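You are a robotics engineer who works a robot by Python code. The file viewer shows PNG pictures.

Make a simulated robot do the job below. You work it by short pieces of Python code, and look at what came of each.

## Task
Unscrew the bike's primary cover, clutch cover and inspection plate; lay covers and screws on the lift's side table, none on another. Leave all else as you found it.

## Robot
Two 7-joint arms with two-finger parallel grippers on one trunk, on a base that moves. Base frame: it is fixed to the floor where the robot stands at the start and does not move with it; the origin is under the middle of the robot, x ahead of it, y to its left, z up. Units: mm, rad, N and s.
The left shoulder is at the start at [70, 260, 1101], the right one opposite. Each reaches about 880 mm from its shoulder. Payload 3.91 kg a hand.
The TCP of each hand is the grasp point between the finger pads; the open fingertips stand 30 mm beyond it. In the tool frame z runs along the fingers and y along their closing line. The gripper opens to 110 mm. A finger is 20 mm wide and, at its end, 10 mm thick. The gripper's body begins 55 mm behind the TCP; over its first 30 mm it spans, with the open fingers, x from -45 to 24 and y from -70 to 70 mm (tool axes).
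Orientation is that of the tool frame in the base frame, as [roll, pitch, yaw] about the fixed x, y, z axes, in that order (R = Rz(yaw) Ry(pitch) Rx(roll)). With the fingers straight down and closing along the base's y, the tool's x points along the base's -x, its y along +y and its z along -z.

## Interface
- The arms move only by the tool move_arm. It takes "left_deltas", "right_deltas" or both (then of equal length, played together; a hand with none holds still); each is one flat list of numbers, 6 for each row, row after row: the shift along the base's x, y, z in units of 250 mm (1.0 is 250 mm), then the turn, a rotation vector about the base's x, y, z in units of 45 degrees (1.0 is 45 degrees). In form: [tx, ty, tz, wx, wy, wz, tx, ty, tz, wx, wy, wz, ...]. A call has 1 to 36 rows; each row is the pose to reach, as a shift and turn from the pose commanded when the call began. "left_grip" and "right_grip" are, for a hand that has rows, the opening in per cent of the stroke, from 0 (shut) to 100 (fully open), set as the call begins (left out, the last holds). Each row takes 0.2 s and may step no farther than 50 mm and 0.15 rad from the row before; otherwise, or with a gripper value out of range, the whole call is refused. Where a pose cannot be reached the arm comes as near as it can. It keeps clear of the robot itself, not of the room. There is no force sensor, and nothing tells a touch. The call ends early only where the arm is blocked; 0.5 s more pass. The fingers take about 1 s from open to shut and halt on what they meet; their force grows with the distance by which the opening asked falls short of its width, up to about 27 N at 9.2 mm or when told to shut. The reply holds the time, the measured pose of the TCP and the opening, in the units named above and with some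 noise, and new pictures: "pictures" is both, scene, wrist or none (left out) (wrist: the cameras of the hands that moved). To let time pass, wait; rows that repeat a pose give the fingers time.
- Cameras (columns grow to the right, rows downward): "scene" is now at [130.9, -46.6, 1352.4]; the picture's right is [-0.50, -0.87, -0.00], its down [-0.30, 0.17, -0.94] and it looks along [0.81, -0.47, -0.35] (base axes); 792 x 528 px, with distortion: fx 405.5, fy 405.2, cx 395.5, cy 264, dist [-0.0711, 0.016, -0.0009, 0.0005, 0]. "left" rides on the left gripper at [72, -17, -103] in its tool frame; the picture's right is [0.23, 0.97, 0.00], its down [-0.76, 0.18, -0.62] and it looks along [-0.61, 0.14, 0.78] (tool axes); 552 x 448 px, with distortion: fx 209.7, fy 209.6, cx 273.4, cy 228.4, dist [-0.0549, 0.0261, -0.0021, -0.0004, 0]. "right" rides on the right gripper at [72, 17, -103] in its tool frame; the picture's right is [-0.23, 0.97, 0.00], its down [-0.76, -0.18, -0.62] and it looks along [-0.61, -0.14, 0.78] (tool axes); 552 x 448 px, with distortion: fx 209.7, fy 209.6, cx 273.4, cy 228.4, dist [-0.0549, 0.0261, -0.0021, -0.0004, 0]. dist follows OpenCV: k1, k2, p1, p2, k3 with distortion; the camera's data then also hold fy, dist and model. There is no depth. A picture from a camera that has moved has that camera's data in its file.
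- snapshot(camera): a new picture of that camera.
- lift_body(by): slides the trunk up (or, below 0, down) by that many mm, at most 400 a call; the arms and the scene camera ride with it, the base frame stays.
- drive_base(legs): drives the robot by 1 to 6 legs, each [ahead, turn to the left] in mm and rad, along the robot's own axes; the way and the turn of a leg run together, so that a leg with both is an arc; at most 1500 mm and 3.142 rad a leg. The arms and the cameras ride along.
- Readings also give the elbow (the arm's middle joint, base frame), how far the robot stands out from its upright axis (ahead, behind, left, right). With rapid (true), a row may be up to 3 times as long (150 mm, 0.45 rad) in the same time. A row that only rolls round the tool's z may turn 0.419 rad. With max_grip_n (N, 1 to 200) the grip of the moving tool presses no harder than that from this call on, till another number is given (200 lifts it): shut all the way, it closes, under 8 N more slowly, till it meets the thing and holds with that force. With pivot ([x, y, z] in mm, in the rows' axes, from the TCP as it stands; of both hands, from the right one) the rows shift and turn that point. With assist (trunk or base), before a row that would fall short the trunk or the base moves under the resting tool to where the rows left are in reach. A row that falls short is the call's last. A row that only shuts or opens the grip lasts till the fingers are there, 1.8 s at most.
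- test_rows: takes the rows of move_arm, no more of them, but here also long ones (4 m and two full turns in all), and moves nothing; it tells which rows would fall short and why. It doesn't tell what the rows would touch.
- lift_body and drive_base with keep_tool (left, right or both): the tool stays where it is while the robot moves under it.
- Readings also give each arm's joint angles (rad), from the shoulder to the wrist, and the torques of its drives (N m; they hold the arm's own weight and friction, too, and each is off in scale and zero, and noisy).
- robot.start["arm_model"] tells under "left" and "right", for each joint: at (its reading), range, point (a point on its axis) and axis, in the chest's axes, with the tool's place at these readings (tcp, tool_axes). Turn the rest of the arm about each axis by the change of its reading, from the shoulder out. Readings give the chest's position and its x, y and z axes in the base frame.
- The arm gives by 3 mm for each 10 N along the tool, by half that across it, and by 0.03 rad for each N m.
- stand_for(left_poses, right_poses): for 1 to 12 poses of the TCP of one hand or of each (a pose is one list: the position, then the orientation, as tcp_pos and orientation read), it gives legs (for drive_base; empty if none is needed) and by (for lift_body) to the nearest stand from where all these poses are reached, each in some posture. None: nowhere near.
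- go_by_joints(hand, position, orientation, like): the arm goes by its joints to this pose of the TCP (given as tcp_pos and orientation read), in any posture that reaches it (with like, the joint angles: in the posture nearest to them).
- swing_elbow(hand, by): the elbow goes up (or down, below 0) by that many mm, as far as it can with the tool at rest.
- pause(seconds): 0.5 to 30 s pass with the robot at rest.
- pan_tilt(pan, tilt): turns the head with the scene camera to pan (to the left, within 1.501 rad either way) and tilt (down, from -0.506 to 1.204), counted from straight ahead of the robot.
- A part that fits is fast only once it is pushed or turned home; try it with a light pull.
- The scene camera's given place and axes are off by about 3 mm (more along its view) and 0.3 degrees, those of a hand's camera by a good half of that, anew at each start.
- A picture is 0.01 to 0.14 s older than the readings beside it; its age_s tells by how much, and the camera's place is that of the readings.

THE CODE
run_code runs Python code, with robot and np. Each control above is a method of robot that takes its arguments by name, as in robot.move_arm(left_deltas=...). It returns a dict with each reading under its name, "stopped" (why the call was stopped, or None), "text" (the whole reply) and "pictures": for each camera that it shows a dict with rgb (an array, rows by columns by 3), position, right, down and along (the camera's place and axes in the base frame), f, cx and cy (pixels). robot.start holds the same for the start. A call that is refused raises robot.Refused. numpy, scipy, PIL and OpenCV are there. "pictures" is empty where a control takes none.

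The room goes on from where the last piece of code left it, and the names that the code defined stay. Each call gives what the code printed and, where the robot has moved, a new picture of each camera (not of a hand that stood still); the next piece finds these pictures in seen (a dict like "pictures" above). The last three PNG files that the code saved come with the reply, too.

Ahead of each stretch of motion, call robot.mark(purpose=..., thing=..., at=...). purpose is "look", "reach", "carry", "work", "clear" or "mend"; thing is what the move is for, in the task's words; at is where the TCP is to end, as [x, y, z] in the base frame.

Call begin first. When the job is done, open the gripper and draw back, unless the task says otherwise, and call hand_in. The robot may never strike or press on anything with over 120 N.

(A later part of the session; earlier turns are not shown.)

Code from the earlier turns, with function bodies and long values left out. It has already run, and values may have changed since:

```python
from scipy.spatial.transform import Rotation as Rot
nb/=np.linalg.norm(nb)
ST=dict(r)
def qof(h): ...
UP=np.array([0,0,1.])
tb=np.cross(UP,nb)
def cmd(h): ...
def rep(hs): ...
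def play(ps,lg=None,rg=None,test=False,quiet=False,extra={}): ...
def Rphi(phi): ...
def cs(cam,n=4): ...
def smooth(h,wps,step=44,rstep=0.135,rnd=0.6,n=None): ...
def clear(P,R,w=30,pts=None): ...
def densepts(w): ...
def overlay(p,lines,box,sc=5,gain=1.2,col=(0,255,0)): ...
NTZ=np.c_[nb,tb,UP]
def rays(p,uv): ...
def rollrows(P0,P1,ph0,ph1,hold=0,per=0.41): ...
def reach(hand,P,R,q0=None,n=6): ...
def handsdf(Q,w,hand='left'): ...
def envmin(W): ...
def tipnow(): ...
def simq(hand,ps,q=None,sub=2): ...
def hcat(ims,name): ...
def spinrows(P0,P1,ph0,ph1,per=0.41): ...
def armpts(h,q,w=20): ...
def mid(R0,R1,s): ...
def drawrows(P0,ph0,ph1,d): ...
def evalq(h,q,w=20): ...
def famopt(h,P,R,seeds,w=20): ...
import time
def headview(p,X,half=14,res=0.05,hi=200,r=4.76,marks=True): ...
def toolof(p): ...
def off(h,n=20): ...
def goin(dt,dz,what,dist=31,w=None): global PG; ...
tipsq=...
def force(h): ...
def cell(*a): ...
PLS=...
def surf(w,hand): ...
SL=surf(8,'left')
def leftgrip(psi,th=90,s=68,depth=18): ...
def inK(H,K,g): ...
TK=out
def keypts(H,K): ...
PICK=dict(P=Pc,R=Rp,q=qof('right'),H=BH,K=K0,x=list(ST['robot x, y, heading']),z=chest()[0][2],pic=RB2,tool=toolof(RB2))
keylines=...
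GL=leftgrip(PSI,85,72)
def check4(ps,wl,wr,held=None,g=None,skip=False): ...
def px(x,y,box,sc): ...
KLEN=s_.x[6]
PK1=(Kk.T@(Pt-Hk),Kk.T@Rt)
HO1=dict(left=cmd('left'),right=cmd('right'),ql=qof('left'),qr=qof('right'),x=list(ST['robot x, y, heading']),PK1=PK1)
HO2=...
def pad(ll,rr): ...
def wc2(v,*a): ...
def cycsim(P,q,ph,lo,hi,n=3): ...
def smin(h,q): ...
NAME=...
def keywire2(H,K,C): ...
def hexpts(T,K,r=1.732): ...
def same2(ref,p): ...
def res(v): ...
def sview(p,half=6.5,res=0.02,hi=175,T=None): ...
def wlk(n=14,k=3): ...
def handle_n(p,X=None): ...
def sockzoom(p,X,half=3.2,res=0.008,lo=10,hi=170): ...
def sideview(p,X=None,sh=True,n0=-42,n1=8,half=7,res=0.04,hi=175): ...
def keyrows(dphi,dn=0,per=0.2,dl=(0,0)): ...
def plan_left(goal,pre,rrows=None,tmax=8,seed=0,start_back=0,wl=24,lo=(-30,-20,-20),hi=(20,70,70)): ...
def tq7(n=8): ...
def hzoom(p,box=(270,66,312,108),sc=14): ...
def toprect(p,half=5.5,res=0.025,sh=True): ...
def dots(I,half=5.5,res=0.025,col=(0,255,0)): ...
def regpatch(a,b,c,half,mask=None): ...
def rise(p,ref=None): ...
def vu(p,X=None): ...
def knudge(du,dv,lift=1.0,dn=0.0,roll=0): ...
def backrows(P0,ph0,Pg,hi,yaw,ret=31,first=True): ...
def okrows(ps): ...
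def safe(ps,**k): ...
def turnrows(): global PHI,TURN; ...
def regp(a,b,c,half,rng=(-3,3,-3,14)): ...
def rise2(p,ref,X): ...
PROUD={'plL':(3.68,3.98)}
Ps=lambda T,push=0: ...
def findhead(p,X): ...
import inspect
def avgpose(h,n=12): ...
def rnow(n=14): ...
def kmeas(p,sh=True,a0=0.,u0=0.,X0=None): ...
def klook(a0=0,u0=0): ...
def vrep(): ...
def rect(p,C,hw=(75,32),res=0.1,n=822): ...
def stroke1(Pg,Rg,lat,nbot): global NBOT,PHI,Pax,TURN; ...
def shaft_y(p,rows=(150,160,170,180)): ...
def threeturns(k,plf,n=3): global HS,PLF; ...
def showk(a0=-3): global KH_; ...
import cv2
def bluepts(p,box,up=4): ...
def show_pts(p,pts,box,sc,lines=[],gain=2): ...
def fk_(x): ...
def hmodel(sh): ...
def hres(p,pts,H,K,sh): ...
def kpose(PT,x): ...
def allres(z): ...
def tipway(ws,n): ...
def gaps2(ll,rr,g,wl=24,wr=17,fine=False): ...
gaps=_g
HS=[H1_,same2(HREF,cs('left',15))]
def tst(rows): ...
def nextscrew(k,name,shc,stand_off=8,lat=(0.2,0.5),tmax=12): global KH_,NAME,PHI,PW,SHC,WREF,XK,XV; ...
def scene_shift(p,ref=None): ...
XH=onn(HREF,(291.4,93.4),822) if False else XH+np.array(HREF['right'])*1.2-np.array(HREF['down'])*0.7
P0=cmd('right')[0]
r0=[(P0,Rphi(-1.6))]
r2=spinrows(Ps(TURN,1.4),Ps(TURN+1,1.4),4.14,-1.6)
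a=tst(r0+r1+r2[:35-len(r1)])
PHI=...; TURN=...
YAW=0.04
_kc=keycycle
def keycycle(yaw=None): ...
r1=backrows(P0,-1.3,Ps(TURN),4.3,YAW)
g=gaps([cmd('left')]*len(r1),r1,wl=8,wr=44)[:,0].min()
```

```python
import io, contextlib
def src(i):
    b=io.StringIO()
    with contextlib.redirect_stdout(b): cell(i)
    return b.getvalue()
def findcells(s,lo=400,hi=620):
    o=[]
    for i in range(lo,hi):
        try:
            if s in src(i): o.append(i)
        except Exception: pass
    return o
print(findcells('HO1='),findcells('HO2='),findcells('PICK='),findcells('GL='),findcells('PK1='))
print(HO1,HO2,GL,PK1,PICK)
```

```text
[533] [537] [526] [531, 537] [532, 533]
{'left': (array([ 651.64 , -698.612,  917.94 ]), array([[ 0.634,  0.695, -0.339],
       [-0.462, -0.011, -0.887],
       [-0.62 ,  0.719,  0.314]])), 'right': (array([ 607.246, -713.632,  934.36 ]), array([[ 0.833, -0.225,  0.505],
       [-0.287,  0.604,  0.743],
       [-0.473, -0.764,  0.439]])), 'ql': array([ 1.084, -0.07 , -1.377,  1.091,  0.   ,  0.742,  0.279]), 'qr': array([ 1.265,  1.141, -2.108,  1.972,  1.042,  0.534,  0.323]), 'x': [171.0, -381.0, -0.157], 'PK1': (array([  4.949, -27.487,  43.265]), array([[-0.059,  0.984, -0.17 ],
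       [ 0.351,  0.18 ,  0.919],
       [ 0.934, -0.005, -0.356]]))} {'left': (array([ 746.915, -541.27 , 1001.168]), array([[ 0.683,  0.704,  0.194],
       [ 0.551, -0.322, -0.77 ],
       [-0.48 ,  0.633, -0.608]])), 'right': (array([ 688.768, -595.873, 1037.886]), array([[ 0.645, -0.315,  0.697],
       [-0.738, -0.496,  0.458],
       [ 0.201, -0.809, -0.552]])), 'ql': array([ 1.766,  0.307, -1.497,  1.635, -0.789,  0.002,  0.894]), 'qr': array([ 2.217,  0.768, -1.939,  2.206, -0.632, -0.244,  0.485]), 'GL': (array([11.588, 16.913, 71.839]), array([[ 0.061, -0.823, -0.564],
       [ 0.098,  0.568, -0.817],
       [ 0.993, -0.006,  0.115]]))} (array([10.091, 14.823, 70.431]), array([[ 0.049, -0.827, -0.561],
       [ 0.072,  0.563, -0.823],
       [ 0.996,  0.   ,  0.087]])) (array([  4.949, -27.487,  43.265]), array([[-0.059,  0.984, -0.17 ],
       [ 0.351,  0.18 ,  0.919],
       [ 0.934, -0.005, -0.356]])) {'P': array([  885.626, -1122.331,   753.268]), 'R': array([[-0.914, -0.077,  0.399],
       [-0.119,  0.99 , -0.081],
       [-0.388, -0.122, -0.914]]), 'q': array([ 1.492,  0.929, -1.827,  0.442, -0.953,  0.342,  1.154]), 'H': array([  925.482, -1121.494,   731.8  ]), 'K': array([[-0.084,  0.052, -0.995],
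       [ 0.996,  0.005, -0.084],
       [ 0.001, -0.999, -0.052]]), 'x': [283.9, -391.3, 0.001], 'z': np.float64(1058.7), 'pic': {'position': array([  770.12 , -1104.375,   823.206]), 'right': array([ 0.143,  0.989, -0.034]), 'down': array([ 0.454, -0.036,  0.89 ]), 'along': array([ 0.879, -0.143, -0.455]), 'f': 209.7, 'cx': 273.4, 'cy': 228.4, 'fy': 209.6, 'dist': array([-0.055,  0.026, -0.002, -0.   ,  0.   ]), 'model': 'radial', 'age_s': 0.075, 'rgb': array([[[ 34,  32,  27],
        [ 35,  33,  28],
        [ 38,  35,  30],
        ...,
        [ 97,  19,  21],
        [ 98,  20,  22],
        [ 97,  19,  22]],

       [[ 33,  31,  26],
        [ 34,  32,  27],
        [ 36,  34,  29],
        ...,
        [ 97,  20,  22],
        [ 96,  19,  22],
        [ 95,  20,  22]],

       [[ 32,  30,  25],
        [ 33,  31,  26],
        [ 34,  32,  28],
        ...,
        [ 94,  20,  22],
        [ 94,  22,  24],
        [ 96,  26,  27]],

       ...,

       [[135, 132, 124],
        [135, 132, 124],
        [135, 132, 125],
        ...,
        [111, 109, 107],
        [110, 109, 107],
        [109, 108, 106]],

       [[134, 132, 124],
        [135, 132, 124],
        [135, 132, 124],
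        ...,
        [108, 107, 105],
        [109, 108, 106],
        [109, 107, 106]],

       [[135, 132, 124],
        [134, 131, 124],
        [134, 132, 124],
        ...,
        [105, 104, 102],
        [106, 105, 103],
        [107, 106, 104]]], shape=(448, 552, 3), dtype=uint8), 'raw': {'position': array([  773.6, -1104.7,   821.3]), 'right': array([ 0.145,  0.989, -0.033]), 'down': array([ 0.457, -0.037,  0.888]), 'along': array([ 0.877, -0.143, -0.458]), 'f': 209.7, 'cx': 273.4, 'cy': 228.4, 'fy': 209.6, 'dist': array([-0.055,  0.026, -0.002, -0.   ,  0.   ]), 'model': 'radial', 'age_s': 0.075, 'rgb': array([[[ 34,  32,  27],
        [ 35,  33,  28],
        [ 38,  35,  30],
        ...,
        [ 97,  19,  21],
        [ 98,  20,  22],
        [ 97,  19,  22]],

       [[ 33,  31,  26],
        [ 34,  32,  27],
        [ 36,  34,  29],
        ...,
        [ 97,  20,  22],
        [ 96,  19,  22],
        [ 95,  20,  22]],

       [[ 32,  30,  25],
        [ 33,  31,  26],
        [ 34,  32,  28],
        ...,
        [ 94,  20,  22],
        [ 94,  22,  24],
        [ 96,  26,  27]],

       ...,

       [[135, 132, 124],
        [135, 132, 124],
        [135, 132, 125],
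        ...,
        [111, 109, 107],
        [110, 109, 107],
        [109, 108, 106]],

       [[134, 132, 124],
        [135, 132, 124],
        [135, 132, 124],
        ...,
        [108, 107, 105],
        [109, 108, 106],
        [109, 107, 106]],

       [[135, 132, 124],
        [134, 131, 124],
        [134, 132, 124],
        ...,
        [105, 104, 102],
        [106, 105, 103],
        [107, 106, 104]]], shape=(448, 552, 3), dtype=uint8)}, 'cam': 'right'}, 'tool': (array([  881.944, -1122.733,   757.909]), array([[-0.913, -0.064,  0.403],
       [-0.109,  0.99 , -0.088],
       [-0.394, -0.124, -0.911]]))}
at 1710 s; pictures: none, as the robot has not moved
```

```python
print('KLEN',KLEN)
pl_=cs('left',10); Plm,Rlm=toolof(pl_); Pl,Rl=cmd('left'); sd=-(Rl[:,2]-nb*(Rl[:,2]@nb)); sd/=np.linalg.norm(sd); print((sd@NTZ).round(3))
phs=np.arange(-1.7,4.3,0.005); sc_=[abs(Rphi(f)[:,:2].T@sd@np.array([0.563,0.826])) for f in phs]; print([round(f,2) for f,s,a,b in zip(phs[1:-1],sc_[1:-1],sc_[:-2],sc_[2:]) if s>a and s>b])
Pr,Rr=cmd('right'); Hn=Pr+nb*15.9; print('grip now at s=',((Pl+Rl[:,2]*20-Hn)@nb).round(1))
Gp=leftgrip(0.598,70,70,20); print(Gp)
HOk=(lambda P,R,g:(P-R@g[1].T@g[0],R@g[1].T))(*HO1['right'],PK1); print(HOk, (HOk[0]@NTZ).round())
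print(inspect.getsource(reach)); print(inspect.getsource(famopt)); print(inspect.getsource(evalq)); print(TK)
```

```text
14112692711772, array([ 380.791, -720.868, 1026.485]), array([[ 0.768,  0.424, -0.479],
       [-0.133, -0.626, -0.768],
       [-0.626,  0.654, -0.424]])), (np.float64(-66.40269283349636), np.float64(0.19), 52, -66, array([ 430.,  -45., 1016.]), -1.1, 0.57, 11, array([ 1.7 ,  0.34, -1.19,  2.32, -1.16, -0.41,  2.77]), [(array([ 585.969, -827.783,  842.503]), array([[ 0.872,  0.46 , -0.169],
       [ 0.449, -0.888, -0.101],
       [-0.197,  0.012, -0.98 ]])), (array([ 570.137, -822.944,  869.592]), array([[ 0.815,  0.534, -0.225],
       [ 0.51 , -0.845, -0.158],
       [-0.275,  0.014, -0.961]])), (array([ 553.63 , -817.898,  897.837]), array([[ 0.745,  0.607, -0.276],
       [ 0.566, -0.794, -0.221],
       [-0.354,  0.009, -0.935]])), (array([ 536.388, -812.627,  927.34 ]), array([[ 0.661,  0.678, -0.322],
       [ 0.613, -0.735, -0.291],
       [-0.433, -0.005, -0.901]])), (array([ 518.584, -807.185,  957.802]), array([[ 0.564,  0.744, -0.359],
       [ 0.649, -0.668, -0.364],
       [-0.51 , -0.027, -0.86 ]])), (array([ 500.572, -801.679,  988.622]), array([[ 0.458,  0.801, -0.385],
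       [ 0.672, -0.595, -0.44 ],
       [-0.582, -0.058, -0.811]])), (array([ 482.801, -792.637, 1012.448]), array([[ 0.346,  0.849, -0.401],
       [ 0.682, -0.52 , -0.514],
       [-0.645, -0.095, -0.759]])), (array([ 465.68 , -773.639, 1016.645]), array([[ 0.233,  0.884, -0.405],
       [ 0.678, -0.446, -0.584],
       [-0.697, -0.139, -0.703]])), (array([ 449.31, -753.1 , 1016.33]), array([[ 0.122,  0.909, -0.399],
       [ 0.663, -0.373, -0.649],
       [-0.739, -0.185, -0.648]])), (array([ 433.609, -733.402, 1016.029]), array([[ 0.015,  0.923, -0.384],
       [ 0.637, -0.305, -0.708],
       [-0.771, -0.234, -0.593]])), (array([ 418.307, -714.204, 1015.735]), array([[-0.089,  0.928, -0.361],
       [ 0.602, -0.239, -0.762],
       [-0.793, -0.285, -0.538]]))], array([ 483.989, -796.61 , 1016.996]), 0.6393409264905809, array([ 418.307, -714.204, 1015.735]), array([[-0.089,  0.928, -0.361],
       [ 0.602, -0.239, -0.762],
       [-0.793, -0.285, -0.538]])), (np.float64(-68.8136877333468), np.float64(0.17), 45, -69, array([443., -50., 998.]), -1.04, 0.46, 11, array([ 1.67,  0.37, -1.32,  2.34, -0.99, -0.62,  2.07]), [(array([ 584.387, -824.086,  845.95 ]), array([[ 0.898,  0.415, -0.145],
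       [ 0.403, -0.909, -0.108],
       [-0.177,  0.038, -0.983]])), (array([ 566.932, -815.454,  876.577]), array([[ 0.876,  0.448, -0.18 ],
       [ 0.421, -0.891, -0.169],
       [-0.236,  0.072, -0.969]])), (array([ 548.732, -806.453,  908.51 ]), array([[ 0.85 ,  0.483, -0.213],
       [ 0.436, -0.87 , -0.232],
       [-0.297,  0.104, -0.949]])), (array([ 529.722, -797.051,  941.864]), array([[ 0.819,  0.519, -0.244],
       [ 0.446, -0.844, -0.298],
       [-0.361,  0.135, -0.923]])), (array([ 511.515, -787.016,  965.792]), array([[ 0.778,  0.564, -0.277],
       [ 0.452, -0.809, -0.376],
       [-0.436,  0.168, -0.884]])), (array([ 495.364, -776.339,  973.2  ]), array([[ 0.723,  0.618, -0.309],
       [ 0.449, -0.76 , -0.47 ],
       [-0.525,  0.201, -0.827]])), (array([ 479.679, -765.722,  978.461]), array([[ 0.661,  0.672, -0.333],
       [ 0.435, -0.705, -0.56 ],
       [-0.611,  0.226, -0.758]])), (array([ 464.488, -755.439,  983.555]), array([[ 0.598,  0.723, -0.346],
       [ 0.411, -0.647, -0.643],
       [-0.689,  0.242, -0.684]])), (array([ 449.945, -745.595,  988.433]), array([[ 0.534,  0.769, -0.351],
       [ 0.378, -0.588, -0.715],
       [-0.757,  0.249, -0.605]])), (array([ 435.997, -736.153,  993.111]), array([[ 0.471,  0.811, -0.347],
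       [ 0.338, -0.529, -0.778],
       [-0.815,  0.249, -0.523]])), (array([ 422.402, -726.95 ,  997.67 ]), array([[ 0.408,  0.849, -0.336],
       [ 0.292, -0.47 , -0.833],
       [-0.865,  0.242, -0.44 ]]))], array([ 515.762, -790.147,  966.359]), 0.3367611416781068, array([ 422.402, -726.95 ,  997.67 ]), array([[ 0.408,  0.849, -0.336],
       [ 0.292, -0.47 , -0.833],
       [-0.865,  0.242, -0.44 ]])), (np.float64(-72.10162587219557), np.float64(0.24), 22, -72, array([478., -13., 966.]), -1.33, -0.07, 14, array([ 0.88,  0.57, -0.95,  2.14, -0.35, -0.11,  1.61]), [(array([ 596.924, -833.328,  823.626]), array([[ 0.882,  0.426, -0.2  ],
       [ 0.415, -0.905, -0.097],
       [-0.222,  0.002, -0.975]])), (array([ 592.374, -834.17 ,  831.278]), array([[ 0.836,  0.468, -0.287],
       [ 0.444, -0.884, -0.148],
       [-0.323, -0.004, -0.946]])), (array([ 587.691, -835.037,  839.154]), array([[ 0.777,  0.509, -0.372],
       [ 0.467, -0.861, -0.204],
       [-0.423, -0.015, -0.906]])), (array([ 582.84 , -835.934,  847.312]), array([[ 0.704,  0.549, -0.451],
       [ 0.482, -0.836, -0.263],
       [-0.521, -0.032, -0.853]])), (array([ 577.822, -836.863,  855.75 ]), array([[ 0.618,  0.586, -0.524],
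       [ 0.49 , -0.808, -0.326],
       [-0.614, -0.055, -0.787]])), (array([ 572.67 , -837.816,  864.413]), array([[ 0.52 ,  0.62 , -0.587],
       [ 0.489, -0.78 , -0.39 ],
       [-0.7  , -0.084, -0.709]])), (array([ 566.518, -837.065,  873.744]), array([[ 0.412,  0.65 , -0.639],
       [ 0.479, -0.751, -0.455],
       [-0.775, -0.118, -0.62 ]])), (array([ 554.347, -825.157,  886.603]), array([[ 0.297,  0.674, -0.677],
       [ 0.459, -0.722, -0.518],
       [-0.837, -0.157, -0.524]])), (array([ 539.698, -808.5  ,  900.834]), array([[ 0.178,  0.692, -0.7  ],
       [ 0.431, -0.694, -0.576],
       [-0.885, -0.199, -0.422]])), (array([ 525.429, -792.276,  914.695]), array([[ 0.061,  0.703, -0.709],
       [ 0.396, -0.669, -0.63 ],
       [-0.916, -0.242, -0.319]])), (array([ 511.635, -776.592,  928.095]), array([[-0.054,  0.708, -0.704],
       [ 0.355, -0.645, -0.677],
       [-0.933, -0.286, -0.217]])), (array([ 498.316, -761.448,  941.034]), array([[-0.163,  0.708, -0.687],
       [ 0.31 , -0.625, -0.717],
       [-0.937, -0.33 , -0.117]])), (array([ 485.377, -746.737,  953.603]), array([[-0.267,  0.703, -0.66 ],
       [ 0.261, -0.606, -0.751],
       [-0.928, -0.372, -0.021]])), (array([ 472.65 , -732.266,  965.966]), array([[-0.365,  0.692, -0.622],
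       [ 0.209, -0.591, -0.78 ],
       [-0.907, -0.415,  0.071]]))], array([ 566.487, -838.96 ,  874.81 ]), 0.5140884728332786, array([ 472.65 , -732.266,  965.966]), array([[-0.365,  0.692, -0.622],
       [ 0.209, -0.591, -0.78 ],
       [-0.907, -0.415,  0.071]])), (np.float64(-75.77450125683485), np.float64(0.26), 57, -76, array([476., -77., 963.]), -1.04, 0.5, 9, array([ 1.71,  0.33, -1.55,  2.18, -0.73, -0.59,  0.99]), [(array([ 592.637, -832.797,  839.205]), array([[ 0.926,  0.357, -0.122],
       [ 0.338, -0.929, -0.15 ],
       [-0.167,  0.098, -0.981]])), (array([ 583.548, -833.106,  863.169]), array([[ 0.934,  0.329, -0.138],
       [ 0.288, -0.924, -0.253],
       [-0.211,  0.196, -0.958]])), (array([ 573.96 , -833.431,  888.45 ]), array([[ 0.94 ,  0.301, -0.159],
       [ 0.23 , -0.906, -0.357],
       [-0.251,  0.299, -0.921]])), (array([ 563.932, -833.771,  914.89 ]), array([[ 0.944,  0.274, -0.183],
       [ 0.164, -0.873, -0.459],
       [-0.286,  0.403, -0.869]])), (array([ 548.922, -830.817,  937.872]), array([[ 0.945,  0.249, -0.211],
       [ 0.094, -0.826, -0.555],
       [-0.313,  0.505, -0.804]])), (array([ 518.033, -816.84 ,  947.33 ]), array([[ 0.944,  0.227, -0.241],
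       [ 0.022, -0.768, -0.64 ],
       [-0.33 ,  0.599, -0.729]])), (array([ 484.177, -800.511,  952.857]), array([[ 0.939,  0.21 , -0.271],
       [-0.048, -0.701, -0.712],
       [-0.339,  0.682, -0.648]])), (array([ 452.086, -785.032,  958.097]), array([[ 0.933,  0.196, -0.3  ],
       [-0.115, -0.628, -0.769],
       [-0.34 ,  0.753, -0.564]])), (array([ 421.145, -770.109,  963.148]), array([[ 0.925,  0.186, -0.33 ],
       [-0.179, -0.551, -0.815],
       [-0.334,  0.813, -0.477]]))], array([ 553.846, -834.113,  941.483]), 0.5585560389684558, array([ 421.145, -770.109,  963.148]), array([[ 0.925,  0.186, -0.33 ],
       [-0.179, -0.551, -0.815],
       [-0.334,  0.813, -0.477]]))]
at 1710 s; pictures: none, as the robot has not moved
```

```python
PLh,RLh=inK(*HOk,Gp); print('hand-back left',famopt('left',PLh,RLh,[HO1['ql']]))
W=surf(8,'left')@RLh.T+PLh; print('gap to right pick grip',handsdf((W-HO1['right'][0])@HO1['right'][1],26,'right').min())
NT=823.8   # fingertips' place
LATR=NTZ@np.array([0,2.2,-0.3])
def PGof(k,out=0): X=PLS[k]; return X+nb*(NT-30-out-X@nb)+LATR
q0=qof('right'); QF={}
for k in('plR','plB','plT','plL'):
    for ph in(4.6,):
        rows=[(cmd('right')[0]-nb*36,Rphi(-1.45))]+rollrows(cmd('right')[0]-nb*36,cmd('right')[0]-nb*36,-1.45,4.2); Q=simq('right',rows)
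        rows=[(PGof(k,d),Rphi(4.2)) for d in(100,60,30,0)]+spinrows(PGof(k),PGof(k),4.2,-1.4); Q=simq('right',rows,Q[-1]); QF[k]=Q[2:]
        print(k,Q[3].round(2),Q[-1].round(2),np.array([evalq('right',q) for q in Q]).min(0).round(2),round(min(clear(P,R,pts=densepts(20)*[1,-1,1])[0] for P,R in rows[3:]),1))
RP=[armpts('right',q,20) for k in QF for q in QF[k][::2]]; RPc=np.concatenate([a for a,b in RP]); RPr=np.concatenate([b for a,b in RP])
rng=np.random.default_rng(1); out=[]; t0=time.time(); ql0=qof('left')
while time.time()-t0<15:
    d=rng.uniform((-220,120,0),(-40,300,160)); rv=rng.normal(0,0.2,3); P=Pl+NTZ@d; R=Rot.from_rotvec(rv).as_matrix()@Rl; q=reach('left',P,R,ql0)
    if q is None: continue
    C,r_=armpts('left',q,8); K=R@Gp[1].T; kp,kr=keypts(P-K@Gp[0],K); C=np.r_[C,kp]; r_=np.r_[r_,kr]
    ga=(np.linalg.norm(C[:,None]-RPc[None],axis=2)-r_[:,None]-RPr[None]).min(); ge=min(clear(P,R,pts=densepts(8))[0],(envmin(kp)-kr).min()); m,fa,fu=evalq('left',q)
    out.append((min(ga,60)+min(ge,50)+min(m,0.3)*100-0.1*np.linalg.norm(d)-20*np.linalg.norm(rv),round(ga),round(ge),round(m,2),round(fa),d.round(),rv.round(2),P,R))
out.sort(key=lambda x:-x[0]); [print(o[:7]) for o in out[:5]]; PARK=out[0][7:]
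```

```text
hand-back left (np.float64(0.45), np.float64(0.45), 57, 74, array([ 1.26,  0.05, -1.68,  1.39,  0.25,  0.28,  0.51]))
gap to right pick grip 7.661555461991109
plR [ 1.93  0.14 -2.09  1.77 -0.33 -1.24  3.51] [ 2.08 -1.16 -3.82  1.77 -0.33 -0.79  0.01] [ -1.25 115.4  196.81] -4.8
plB [ 1.8   0.04 -1.96  1.69 -0.38 -1.31  3.43] [ 2.2  -1.18 -3.56  1.68 -0.45 -0.66 -0.04] [ -1.   138.33 178.2 ] -4.8
plT [ 1.72  0.11 -1.76  1.7  -0.29 -1.31  3.13] [ 2.41 -1.1  -3.35  1.7  -0.39 -0.66 -0.18] [ -0.79 138.33 215.69] -4.8
plL [ 1.69 -0.04 -1.76  1.59 -0.32 -1.35  3.16] [ 2.42 -1.13 -3.22  1.58 -0.5  -0.53 -0.2 ] [ -0.73 139.97 196.79] -4.8
(np.float64(103.56045199957838), 63, 54, np.float64(0.31), 177, array([-91., 250., 150.]), array([-0.24,  0.15, -0.11]))
(np.float64(101.4496010012413), 56, 70, np.float64(0.38), 183, array([-78., 234., 159.]), array([-0.23, -0.02, -0.16]))
(np.float64(100.93751955439978), 98, 51, np.float64(0.34), 160, array([-46., 295., 151.]), array([-0.22, -0.09, -0.16]))
(np.float64(100.69125692121622), 60, 58, np.float64(0.39), 199, array([-57., 252., 157.]), array([-0.19, -0.39,  0.04]))
(np.float64(100.10920081869355), 71, 74, np.float64(0.32), 130, array([-71., 235., 158.]), array([-0.12,  0.04, -0.52]))
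at 1710 s; pictures: none, as the robot has not moved
```

```python
P0,R0=cmd('right'); robot.mark(purpose='clear',thing='draw the key out of the '+NAME,at=[float(v) for v in P0-nb*20])
play({'left':[cmd('left')]},lg=14,extra={'max_grip_n':200},quiet=True); print(ST['left_gripper_width'])
if ST['left_gripper_width']>12.5 and safe({'right':[(P0-nb*6,R0),(P0-nb*15,Rphi(-1.48)),(P0-nb*20,Rphi(-1.5))]}):
    PHI=-1.5; robot.mark(purpose='reach',thing='blue hex key (shaft) with the left hand',at=[float(v) for v in cmd('left')[0]])
    play({'left':[cmd('left')]},lg=0,extra={'max_grip_n':200},quiet=True); print(ST['left_gripper_width'])
    HL=cs('left',16); HR=cs('right',16); Pm_,Rm_=toolof(HL); Pt,Rt=toolof(HR); H_,K_=Pt+Rt[:,2]*15.9,Rt; GK=(K_.T@(Pm_-H_),K_.T@Rm_); print(GK)
    kl=keylines(Pm_,Rm_,GK); hcat([overlay(HL,kl,(200,40,360,280),4,gain=1.6),overlay(HR,kl+tipsq(Pm_,Rm_,8),(200,60,400,280),4,gain=1.6)],'a.png')
```

```text
14.3
7.4
(array([ 9.326, 14.536, 65.633]), array([[ 0.196, -0.829, -0.523],
       [ 0.289,  0.559, -0.777],
       [ 0.937,  0.001,  0.349]]))
at 1712 s; pictures: scene, right, a.png
```

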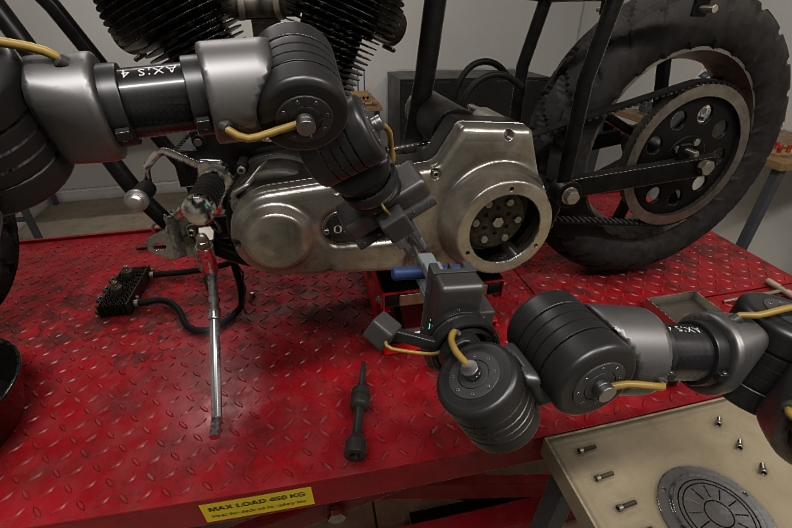

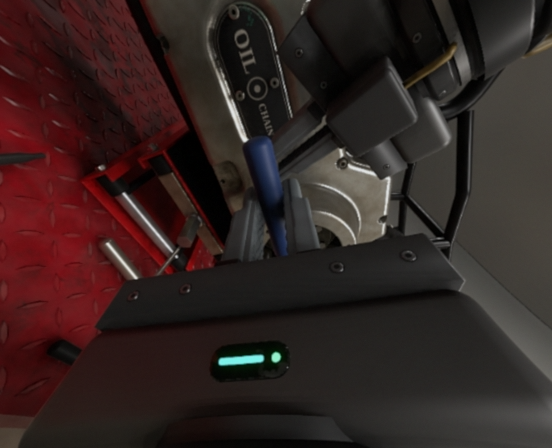

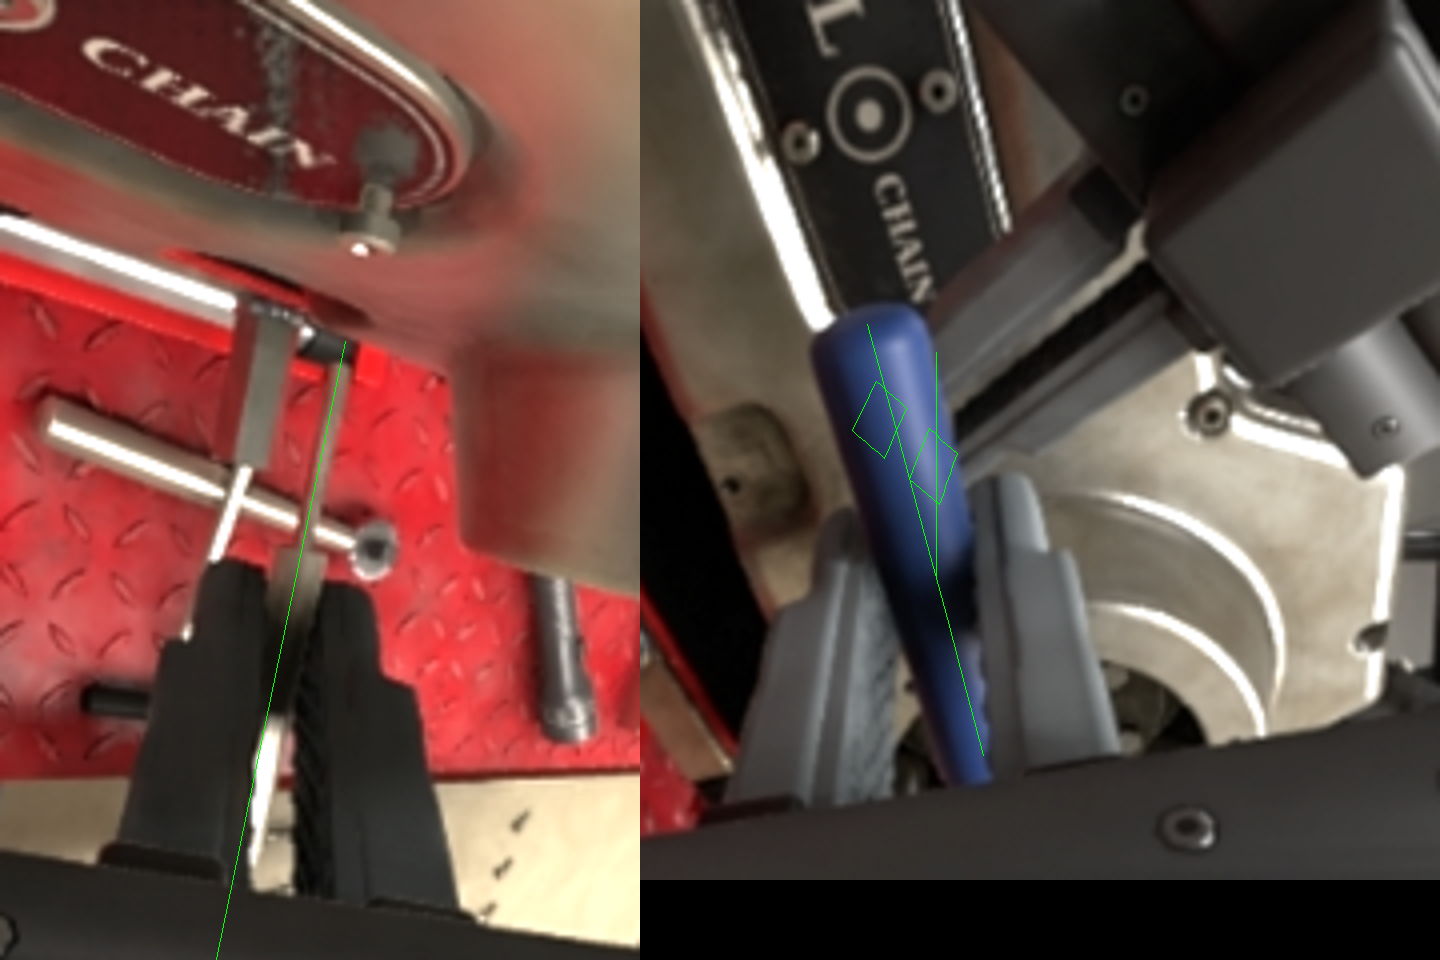

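```python
def along(p,uv,X):
    r_=rays(p,np.array([uv],float))[0]; C=np.array(p['position']); A=np.c_[nb,-r_]; s=np.linalg.lstsq(A,C-X,rcond=None)[0]; return s[0]
bx=(200,40); a=along(HL,px(368,245,bx,4),XH); b=along(HL,px(344,352,bx,4),XH); print('head',round(a,1),'tip',round(b,1),'cmd tip n',round((tipnow()@nb),1),'read',round((Pt+Rt[:,2]*135.9)@nb,1),'-> head face in right frame',round(tipnow()@nb+a-b,1))
P0,R0=cmd('right'); Pl,Rl=cmd('left'); PH0=3.6; Pr_=P0-nb*36; Ph_=PGof('plR',30)
rr=[(P0-nb*14,R0),(P0-nb*30,R0),(Pr_,R0)]+rollrows(Pr_,Pr_,PHI,PH0-0.6); n0=len(rr)
rr+=[(Pr_+(Ph_-Pr_)*s,Rphi(PH0-0.6+0.12*(i+1))) for i,s in enumerate((0.15,0.42,0.7,0.92,1))]
best=None; rng=np.random.default_rng(2)
for it in range(14):
    via=Pl+NTZ@rng.uniform((-45,40,50),(-5,110,120)); ll=[(Pl,Rl)]*3+smooth('left',[(via,mid(Rl,PARK[1],0.3)),PARK],rnd=0.9,step=36); l2,r2=pad(ll,rr); o=[]
    for (A_,B_),(C_,D_) in zip(l2,r2):
        K=B_@GK[1].T; kp,kr=keypts(A_-K@GK[0],K); W=SL[::2]@B_.T+A_; o.append([handsdf((W-C_)@D_,40,'right').min(),(handsdf((kp-C_)@D_,40,'right')-kr).min(),envmin(W).min(),(envmin(kp)-kr).min()])
    s=np.array(o)[3:].min(0)
    if best is None or s.min()>best[0].min(): best=(s,l2,r2,via)
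print(best[0].round()); ps={'left':best[1],'right':best[2]}; m,g_=check4(ps,8,40,'left',GK); print(check4.o.round().T[:,:10]); print(okrows(ps))
```

```text
head -3.3 tip -18.3 cmd tip n 805.7 read 805.4 -> head face in right frame 820.7
[72.  8. 13. 14.]
rows 19 {'arms': 21.0, 'envL': 10.0, 'envR': 25.0, 'forearms': 74.0, 'furn': 156.0, 'mgL': 0.31, 'mgR': -0.11} qL [ 2.37  0.91 -1.58  1.86 -1.16  0.65  0.11] qR [ 1.93  0.15 -2.02  1.88 -0.58 -1.32  3.11]
   hand-hand, arm-arm, key-hand, key-env [21. 59.  8. 11.] at [0 0 3 2]
[[ 21.  28.  33.  61.  87.  93. 100. 114. 135. 157.]
 [ 59.  63.  65. 101. 129. 160. 179. 189. 206. 219.]
 [ 11.  16.  19.   8.  17.  50.  63.  80.  96. 105.]
 [ 11.  11.  11.  14.  17.  21.  28.  40.  55.  68.]]
True
at 1712 s; pictures: scene
```

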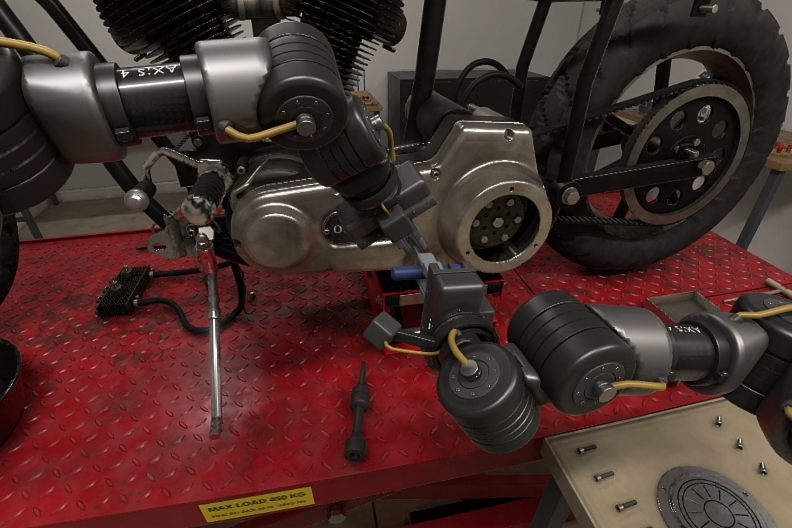

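```python
PH0=3.5; Pr_=P0-nb*43
rr=[(P0-nb*16,R0),(P0-nb*35,R0),(Pr_,R0)]+rollrows(Pr_,Pr_,PHI,PH0-0.6)
rr+=[(Pr_+(Ph_-Pr_)*s,Rphi(PH0-0.6+0.12*(i+1))) for i,s in enumerate((0.15,0.42,0.7,0.92,1))]
l2,r2=pad(best[1][:len(rr)] if np.allclose(best[1][len(rr)-1][0],PARK[0]) else best[1],rr); ps={'left':l2,'right':r2}; m,g_=check4(ps,8,34,'left',GK)
if g_[2]>8 and okrows(ps):
    robot.mark(purpose='clear',thing='let go of the key handle',at=[float(v) for v in Pr_]); play({'right':[cmd('right')]},rg=34,quiet=True); print(ST['right_gripper_width'])
    NAME='inspection plate screw (right)'; robot.mark(purpose='reach',thing=NAME,at=[float(v) for v in Ph_+nb*30])
    if ST['right_gripper_width']>30 and safe(ps):
        PHI=PH0; rep(['left','right']); p,d=off('right',14); X=PLS['plR']; Xh=X+nb*(820.7-X@nb)+LATR+NTZ@d*[0,1,1]@np.eye(3)*0
        Pt,Rt=toolof(p); ax=Pt+nb*(820.7-Pt@nb); headview(p,ax).save('a.png'); print((ax@NTZ).round(1))
```

```text
rows 19 {'arms': 25.0, 'envL': 10.0, 'envR': 25.0, 'forearms': 74.0, 'furn': 133.0, 'mgL': 0.31, 'mgR': -0.11} qL [ 2.37  0.91 -1.58  1.86 -1.16  0.65  0.11] qR [ 1.96  0.13 -2.05  1.87 -0.65 -1.31  3.11]
   hand-hand, arm-arm, key-hand, key-env [24. 61.  8. 11.] at [0 0 0 2]
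at 1712 s; pictures: none, as the robot has not moved
```

```python
if check4.o[2:,2].min()>9 and okrows(ps):
    robot.mark(purpose='clear',thing='let go of the key handle',at=[float(v) for v in Pr_]); play({'right':[cmd('right')]},rg=34,quiet=True); print(ST['right_gripper_width'])
    NAME='inspection plate screw (right)'; robot.mark(purpose='reach',thing=NAME,at=[float(v) for v in Ph_+nb*30])
    if ST['right_gripper_width']>30 and safe(ps):
        PHI=PH0; rep(['left','right']); p,d=off('right',14); print([l for l in ST['text'].split('\n') if 'allow' in l])
        Pt,Rt=toolof(p); ax=Pt+nb*(820.7-Pt@nb); headview(p,ax).save('a.png'); print((ax@NTZ).round(1))
else: print(check4.o[:,2].round())
```

```text
33.9
left t 1718.2 pos [ 687.3 -228.3 1174.3] err [ 2.6 -0.1 -2.2] rot err [ 0.    -0.004 -0.003] w 7.4 q [ 2.38  0.91 -1.59  1.86 -1.15  0.65  0.1 ]
right t 1718.2 pos [ 815.4 -475.2 1012.4] err [ 1.8 -1.8  0.5] rot err [ 0.003 -0.001  0.005] w 33.9 q [ 1.92  0.17 -2.02  1.88 -0.54 -1.32  2.96]
right avg TCP [ 763.5 -551.2 1013. ] - cmd [-0.34 -1.13  1.12]
["left joints allow a turn about the tool's z of: [3.142, -2.967]", "right joints allow a turn about the tool's z of: [2.967, -1.92]"]
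[ 820.7 -551.2 1013. ]
at 1718 s; pictures: scene, right, left, a.png
```

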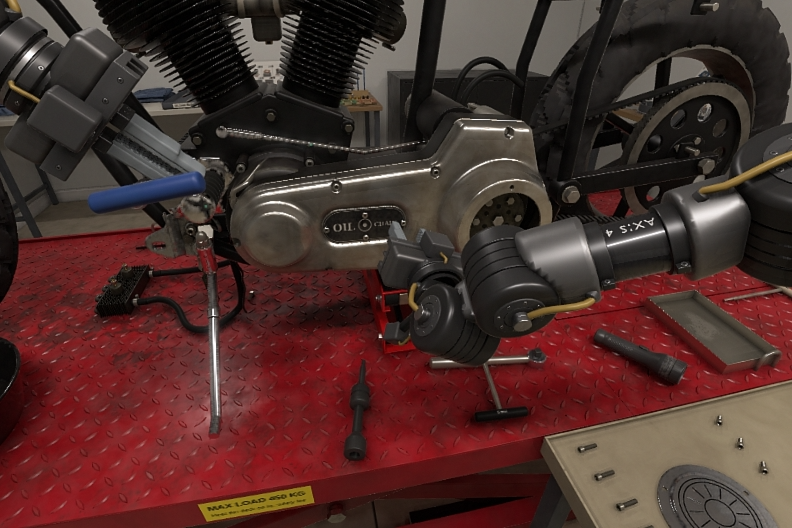

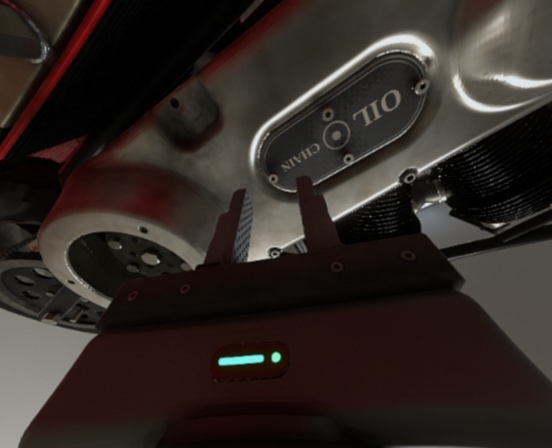

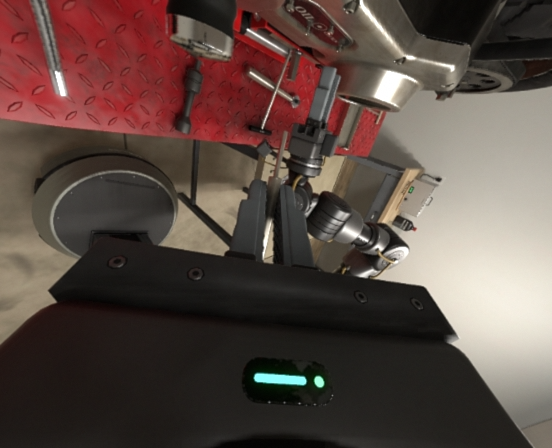

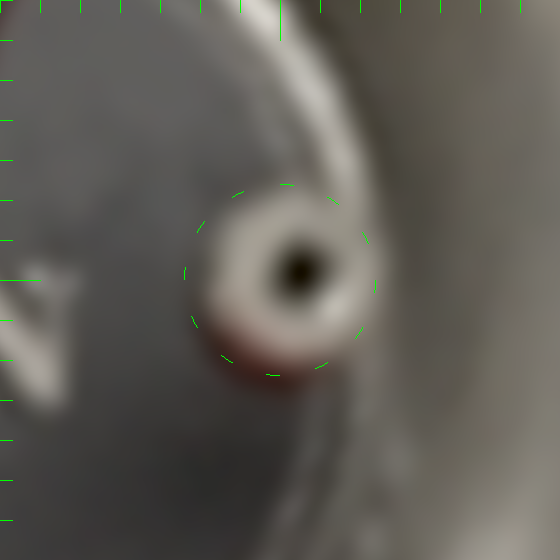

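```python
P0,R0=cmd('right'); PG=P0+nb*30-tb*0.8+UP*0.3
for hi in(3.5,4.5,5.5):
  for lo in(1.5,0.5,-0.5,-1.5):
    if hi-lo>6.1: continue
    rows=rollrows(P0,P0,3.5,hi) if hi>3.5 else []
    rows+=[(P0+(PG-P0)*s,Rphi(hi)) for s in(0.5,1)]+drawrows(PG,hi,lo,0.8); print(hi,lo,len(rows),tst(rows))
```

```text
3.5 1.5 7 ok
3.5 0.5 10 ok
3.5 -0.5 12 ok
3.5 -1.5 15 ok
4.5 1.5 13 ok
4.5 0.5 15 ok
4.5 -0.5 18 ok
4.5 -1.5 20 ok
5.5 1.5 17 ok
5.5 0.5 20 ok
5.5 -0.5 22 ok
at 1718 s; pictures: scene
```

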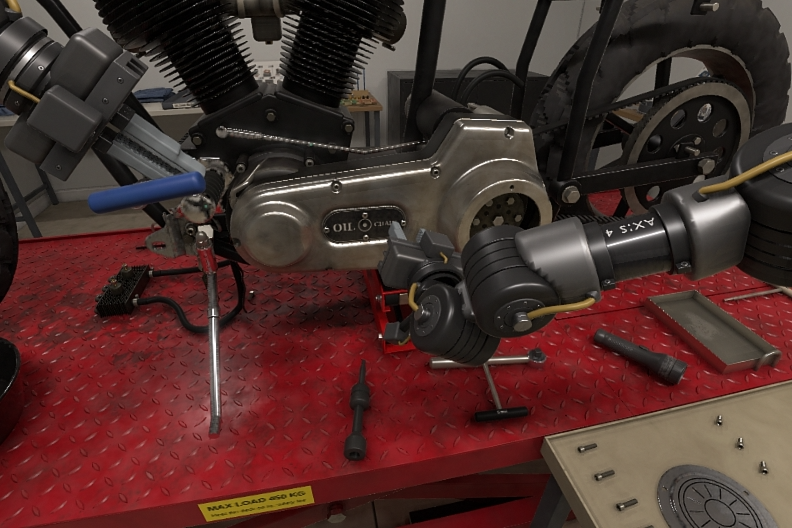

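```python
print(tst([(P0+(PG-P0)*s,Rphi(3.5)) for s in(0.5,1)]+drawrows(PG,3.5,-2.3,0.9)))
p,ax=goin(-0.8,0.3,NAME,dist=30,w=19)
Pt,Rt=toolof(p)
def fview(p,n=820.7,w=None,box=(235,165,305,235),sc=10):
    Pt,Rt=toolof(p); c=Pt+Rt[:,2]*((n-Pt@nb)/(Rt[:,2]@nb)); a=np.linspace(0,2*np.pi,13); ring=[c+4.5*(np.cos(a)[:,None]*Rt[:,0]+np.sin(a)[:,None]*Rt[:,1])]
    return overlay(p,ring+tipsq(Pt,Rt,ST['right_gripper_width'] if w is None else w),box,sc,gain=1.7)
hcat([fview(p),overlay(p,[],(235,165,305,235),10,gain=1.7)],'a.png'); print(ST['right_gripper_width'],ST['right_elbow'],qof('right'))
```

```text
ok
[ 818.5 -551.1 1011.6]
18.7 [550.4, -734.2, 1173.0] [ 1.927  0.145 -2.096  1.773 -0.319 -1.237  2.805]
at 1719 s; pictures: scene, right, a.png
```

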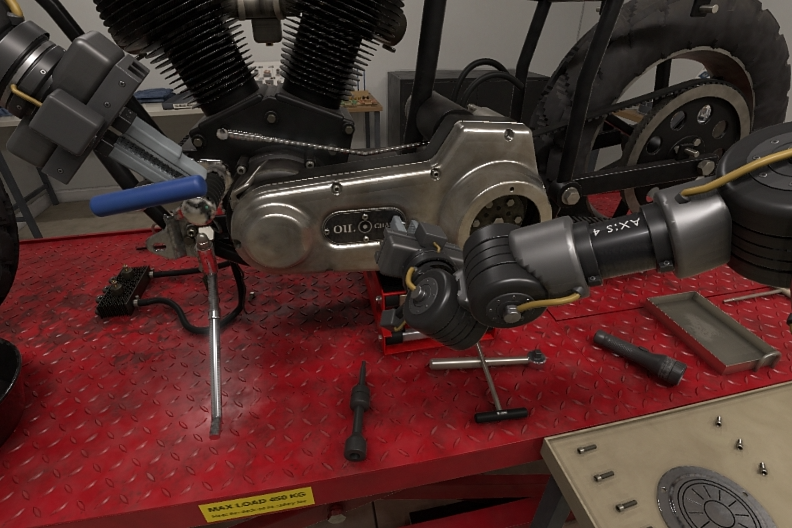

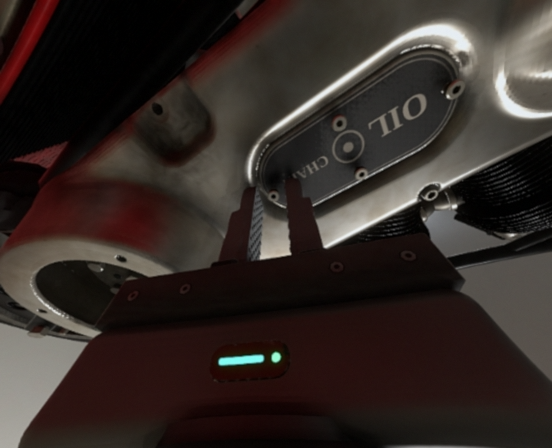

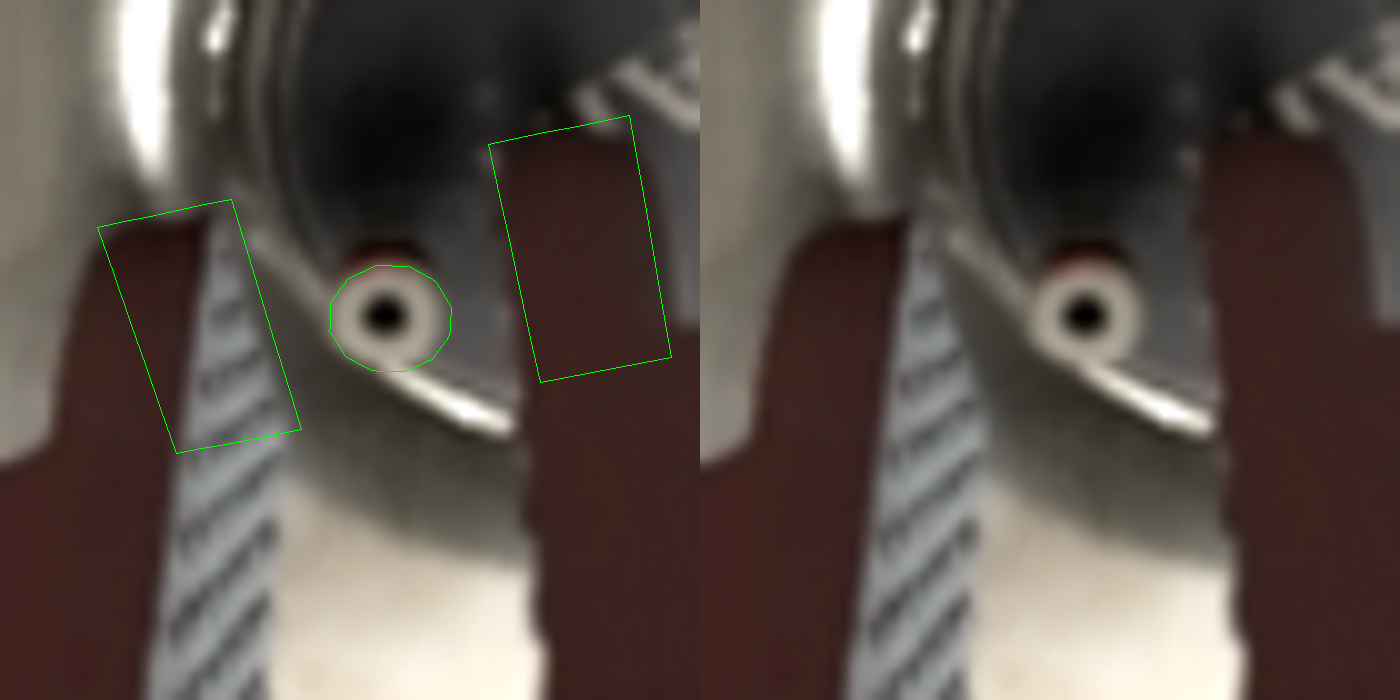

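```python
FT={k:PROUD[k][0] for k in PROUD}; print(FT)
FH,FL=3.5,-2.3
def headpx(p,c=(273.5,196.5)):
    im=cv2.resize(np.asarray(p['rgb'],np.float32).mean(-1)[180:216,258:290],None,fx=8,fy=8,interpolation=cv2.INTER_CUBIC); ys,xs=np.mgrid[:im.shape[0],:im.shape[1]]
    k=np.hypot(*np.mgrid[-48:49,-48:49])/8; ker=np.where(k<1.7,-1./(k<1.7).sum(),0)+np.where((k>2.9)&(k<4.6),1./((k>2.9)&(k<4.6)).sum(),0); f=cv2.filter2D(im,-1,ker); f[:30]=f[-30:]=0; f[:,:60]=f[:,-60:]=0
    j,i=np.unravel_index(f.argmax(),f.shape); return np.array([(i+0.5)/8-0.5+258,(j+0.5)/8-0.5+180]),round(float(f.max()))
def headtool(p):
    uv,s=headpx(p); Pt,Rt=toolof(p); r_=rays(p,uv[None])[0]@Rt; C=(np.array(p['position'])-Pt)@Rt; k=(26.9-C[2])/r_[2]; return (C+r_*k)[:2].round(2),s
def fstroke(k,pull=2.5,lo=None):
    """pinch, spin, light pull; returns the lag along n"""
    global PHI,PG,FP
    lo=FL if lo is None else lo; PG=cmd('right')[0]; d=(PHI-lo)/6.283*1.058; rows=drawrows(PG,PHI,lo,d)+([(PG-nb*(d+pull*s),Rphi(lo)) for s in(0.5,1)] if pull else [])
    if not okrows({'right':rows}): return None
    robot.mark(purpose='work',thing='unscrew '+NAME,at=[float(v) for v in rows[-1][0]])
    play({'right':[(PG,Rphi(PHI))]},rg=0,extra={'max_grip_n':25},quiet=True); w=ST['right_gripper_width']; pa=cs('right',8); ea=(toolof(pa)[0]-PG)@NTZ
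    if not 6<w<10.5: print('width',w); FP=[pa,pa]; return None
    if not safe({'right':rows}): return None
    FT[k]+=(PHI-lo)/6.283; PHI=lo; PG=PG-nb*d; pb=cs('right',12); eb=(toolof(pb)[0]-cmd('right')[0])@NTZ; FP=[pa,pb]
    print('turns',round(FT[k],2),'w',w,ST['right_gripper_width'],'err',ea.round(1),eb.round(1),'head',headtool(pa),headtool(pb),'elbow z',ST['right_elbow'][2],'q',qof('right').round(2)); return eb[0]
print(headtool(p)); lag=fstroke('plR'); hcat([overlay(q,[],(225,150,325,235),8,gain=1.7) for q in FP],'a.png')
```

```text
{'plL': 3.68, 'plT': 3.68, 'plB': 3.71, 'plR': 3.71}
(array([-0.08, -0.38]), 74)
turns 4.63 w 7.5 7.5 err [ 0.8  0.1 -0.5] [ 2.4 -1.2  0.6] head (array([ 0.04, -0.45]), 47) (array([-0.14, -0.58]), 39) elbow z 1237.0 q [ 2.13 -0.08 -2.34  1.76 -0.65 -1.15 -2.33]
at 1724 s; pictures: scene, right, a.png
```

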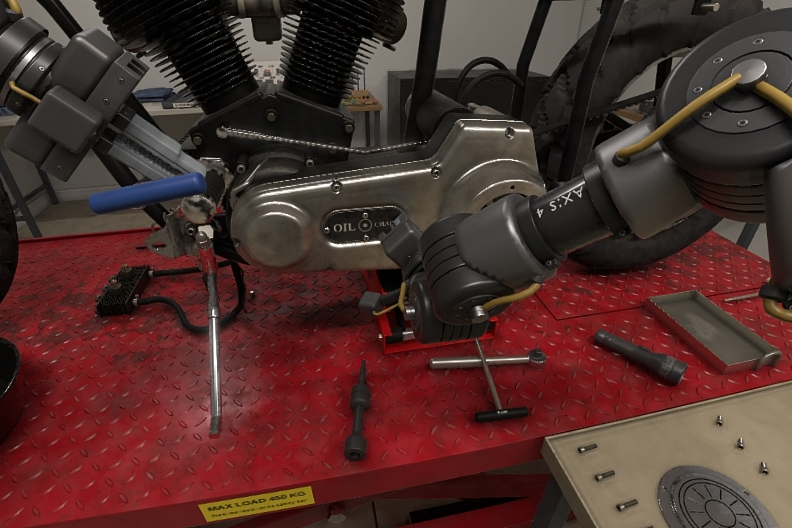

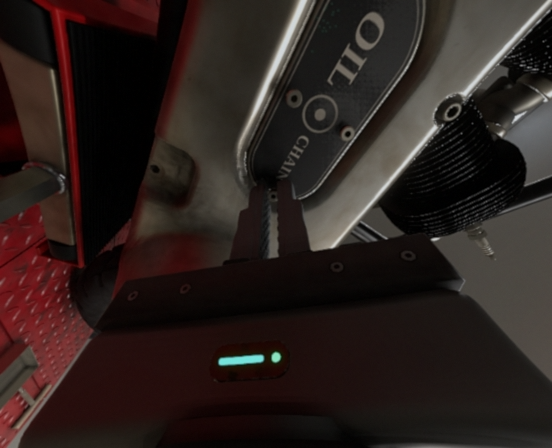

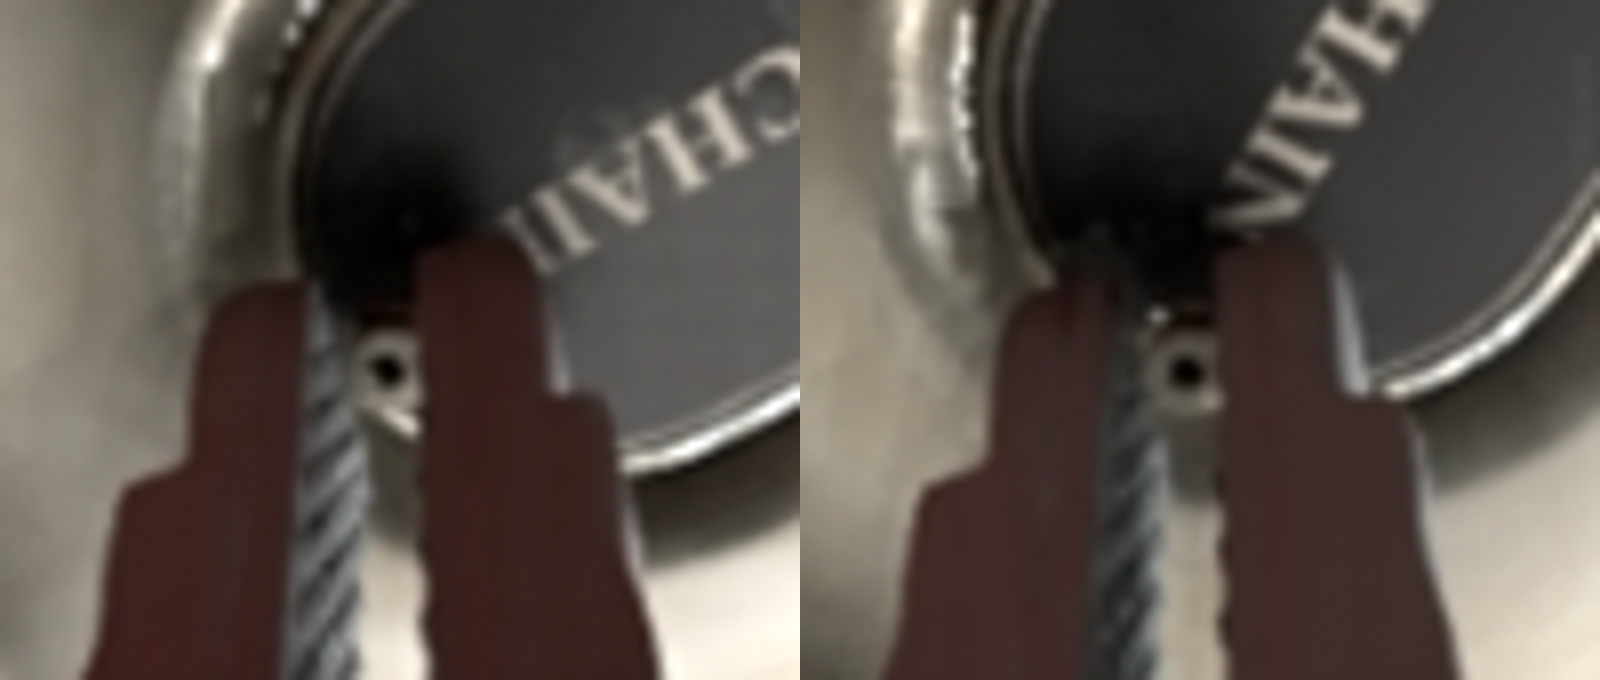

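```python
def fback(k,hi=None,dt=0,dz=0):
    global PHI,PG
    hi=FH if hi is None else hi; head=824.6-FT[k]*1.058; tips=min(NT,head+5.2); P=cmd('right')[0]; Pn=P+nb*(tips-30-P@nb)+tb*dt+UP*dz
    rows=[(Pn,Rphi(PHI))]+rollrows(Pn,Pn,PHI,hi)
    if not okrows({'right':rows}): return False
    play({'right':[cmd('right')]},rg=17,quiet=True)
    if ST['right_gripper_width']<14 or not safe({'right':rows}): return False
    PHI=hi; p=cs('right',8); print('  back: head in tool',headtool(p),'expected x',round((head-(tips-3.1))*-0.56*-1*-1,2) if 0 else round((head-(tips-3.1))*0.56,2),'elbow z',ST['right_elbow'][2],qof('right').round(2)); fback.p=p; return True
if fback('plR'): lag=fstroke('plR'); hcat([overlay(q,[],(235,160,315,235),7,gain=1.7) for q in [fback.p]+FP],'a.png')
```

```text
back: head in tool (array([-1.21, -0.55]), 75) expected x -0.56 elbow z 803.9 [ 0.78 -0.12 -0.73  1.76  0.6  -0.94  0.3 ]
turns 5.56 w 7.9 7.9 err [ 0.3 -1.1 -0.4] [ 0.9 -1.1 -0.5] head (array([-0.77, -0.64]), 52) (array([-0.77, -0.64]), 42) elbow z 1235.4 q [ 2.13 -0.07 -2.35  1.77 -0.63 -1.16 -2.35]
at 1733 s; pictures: scene, a.png
```

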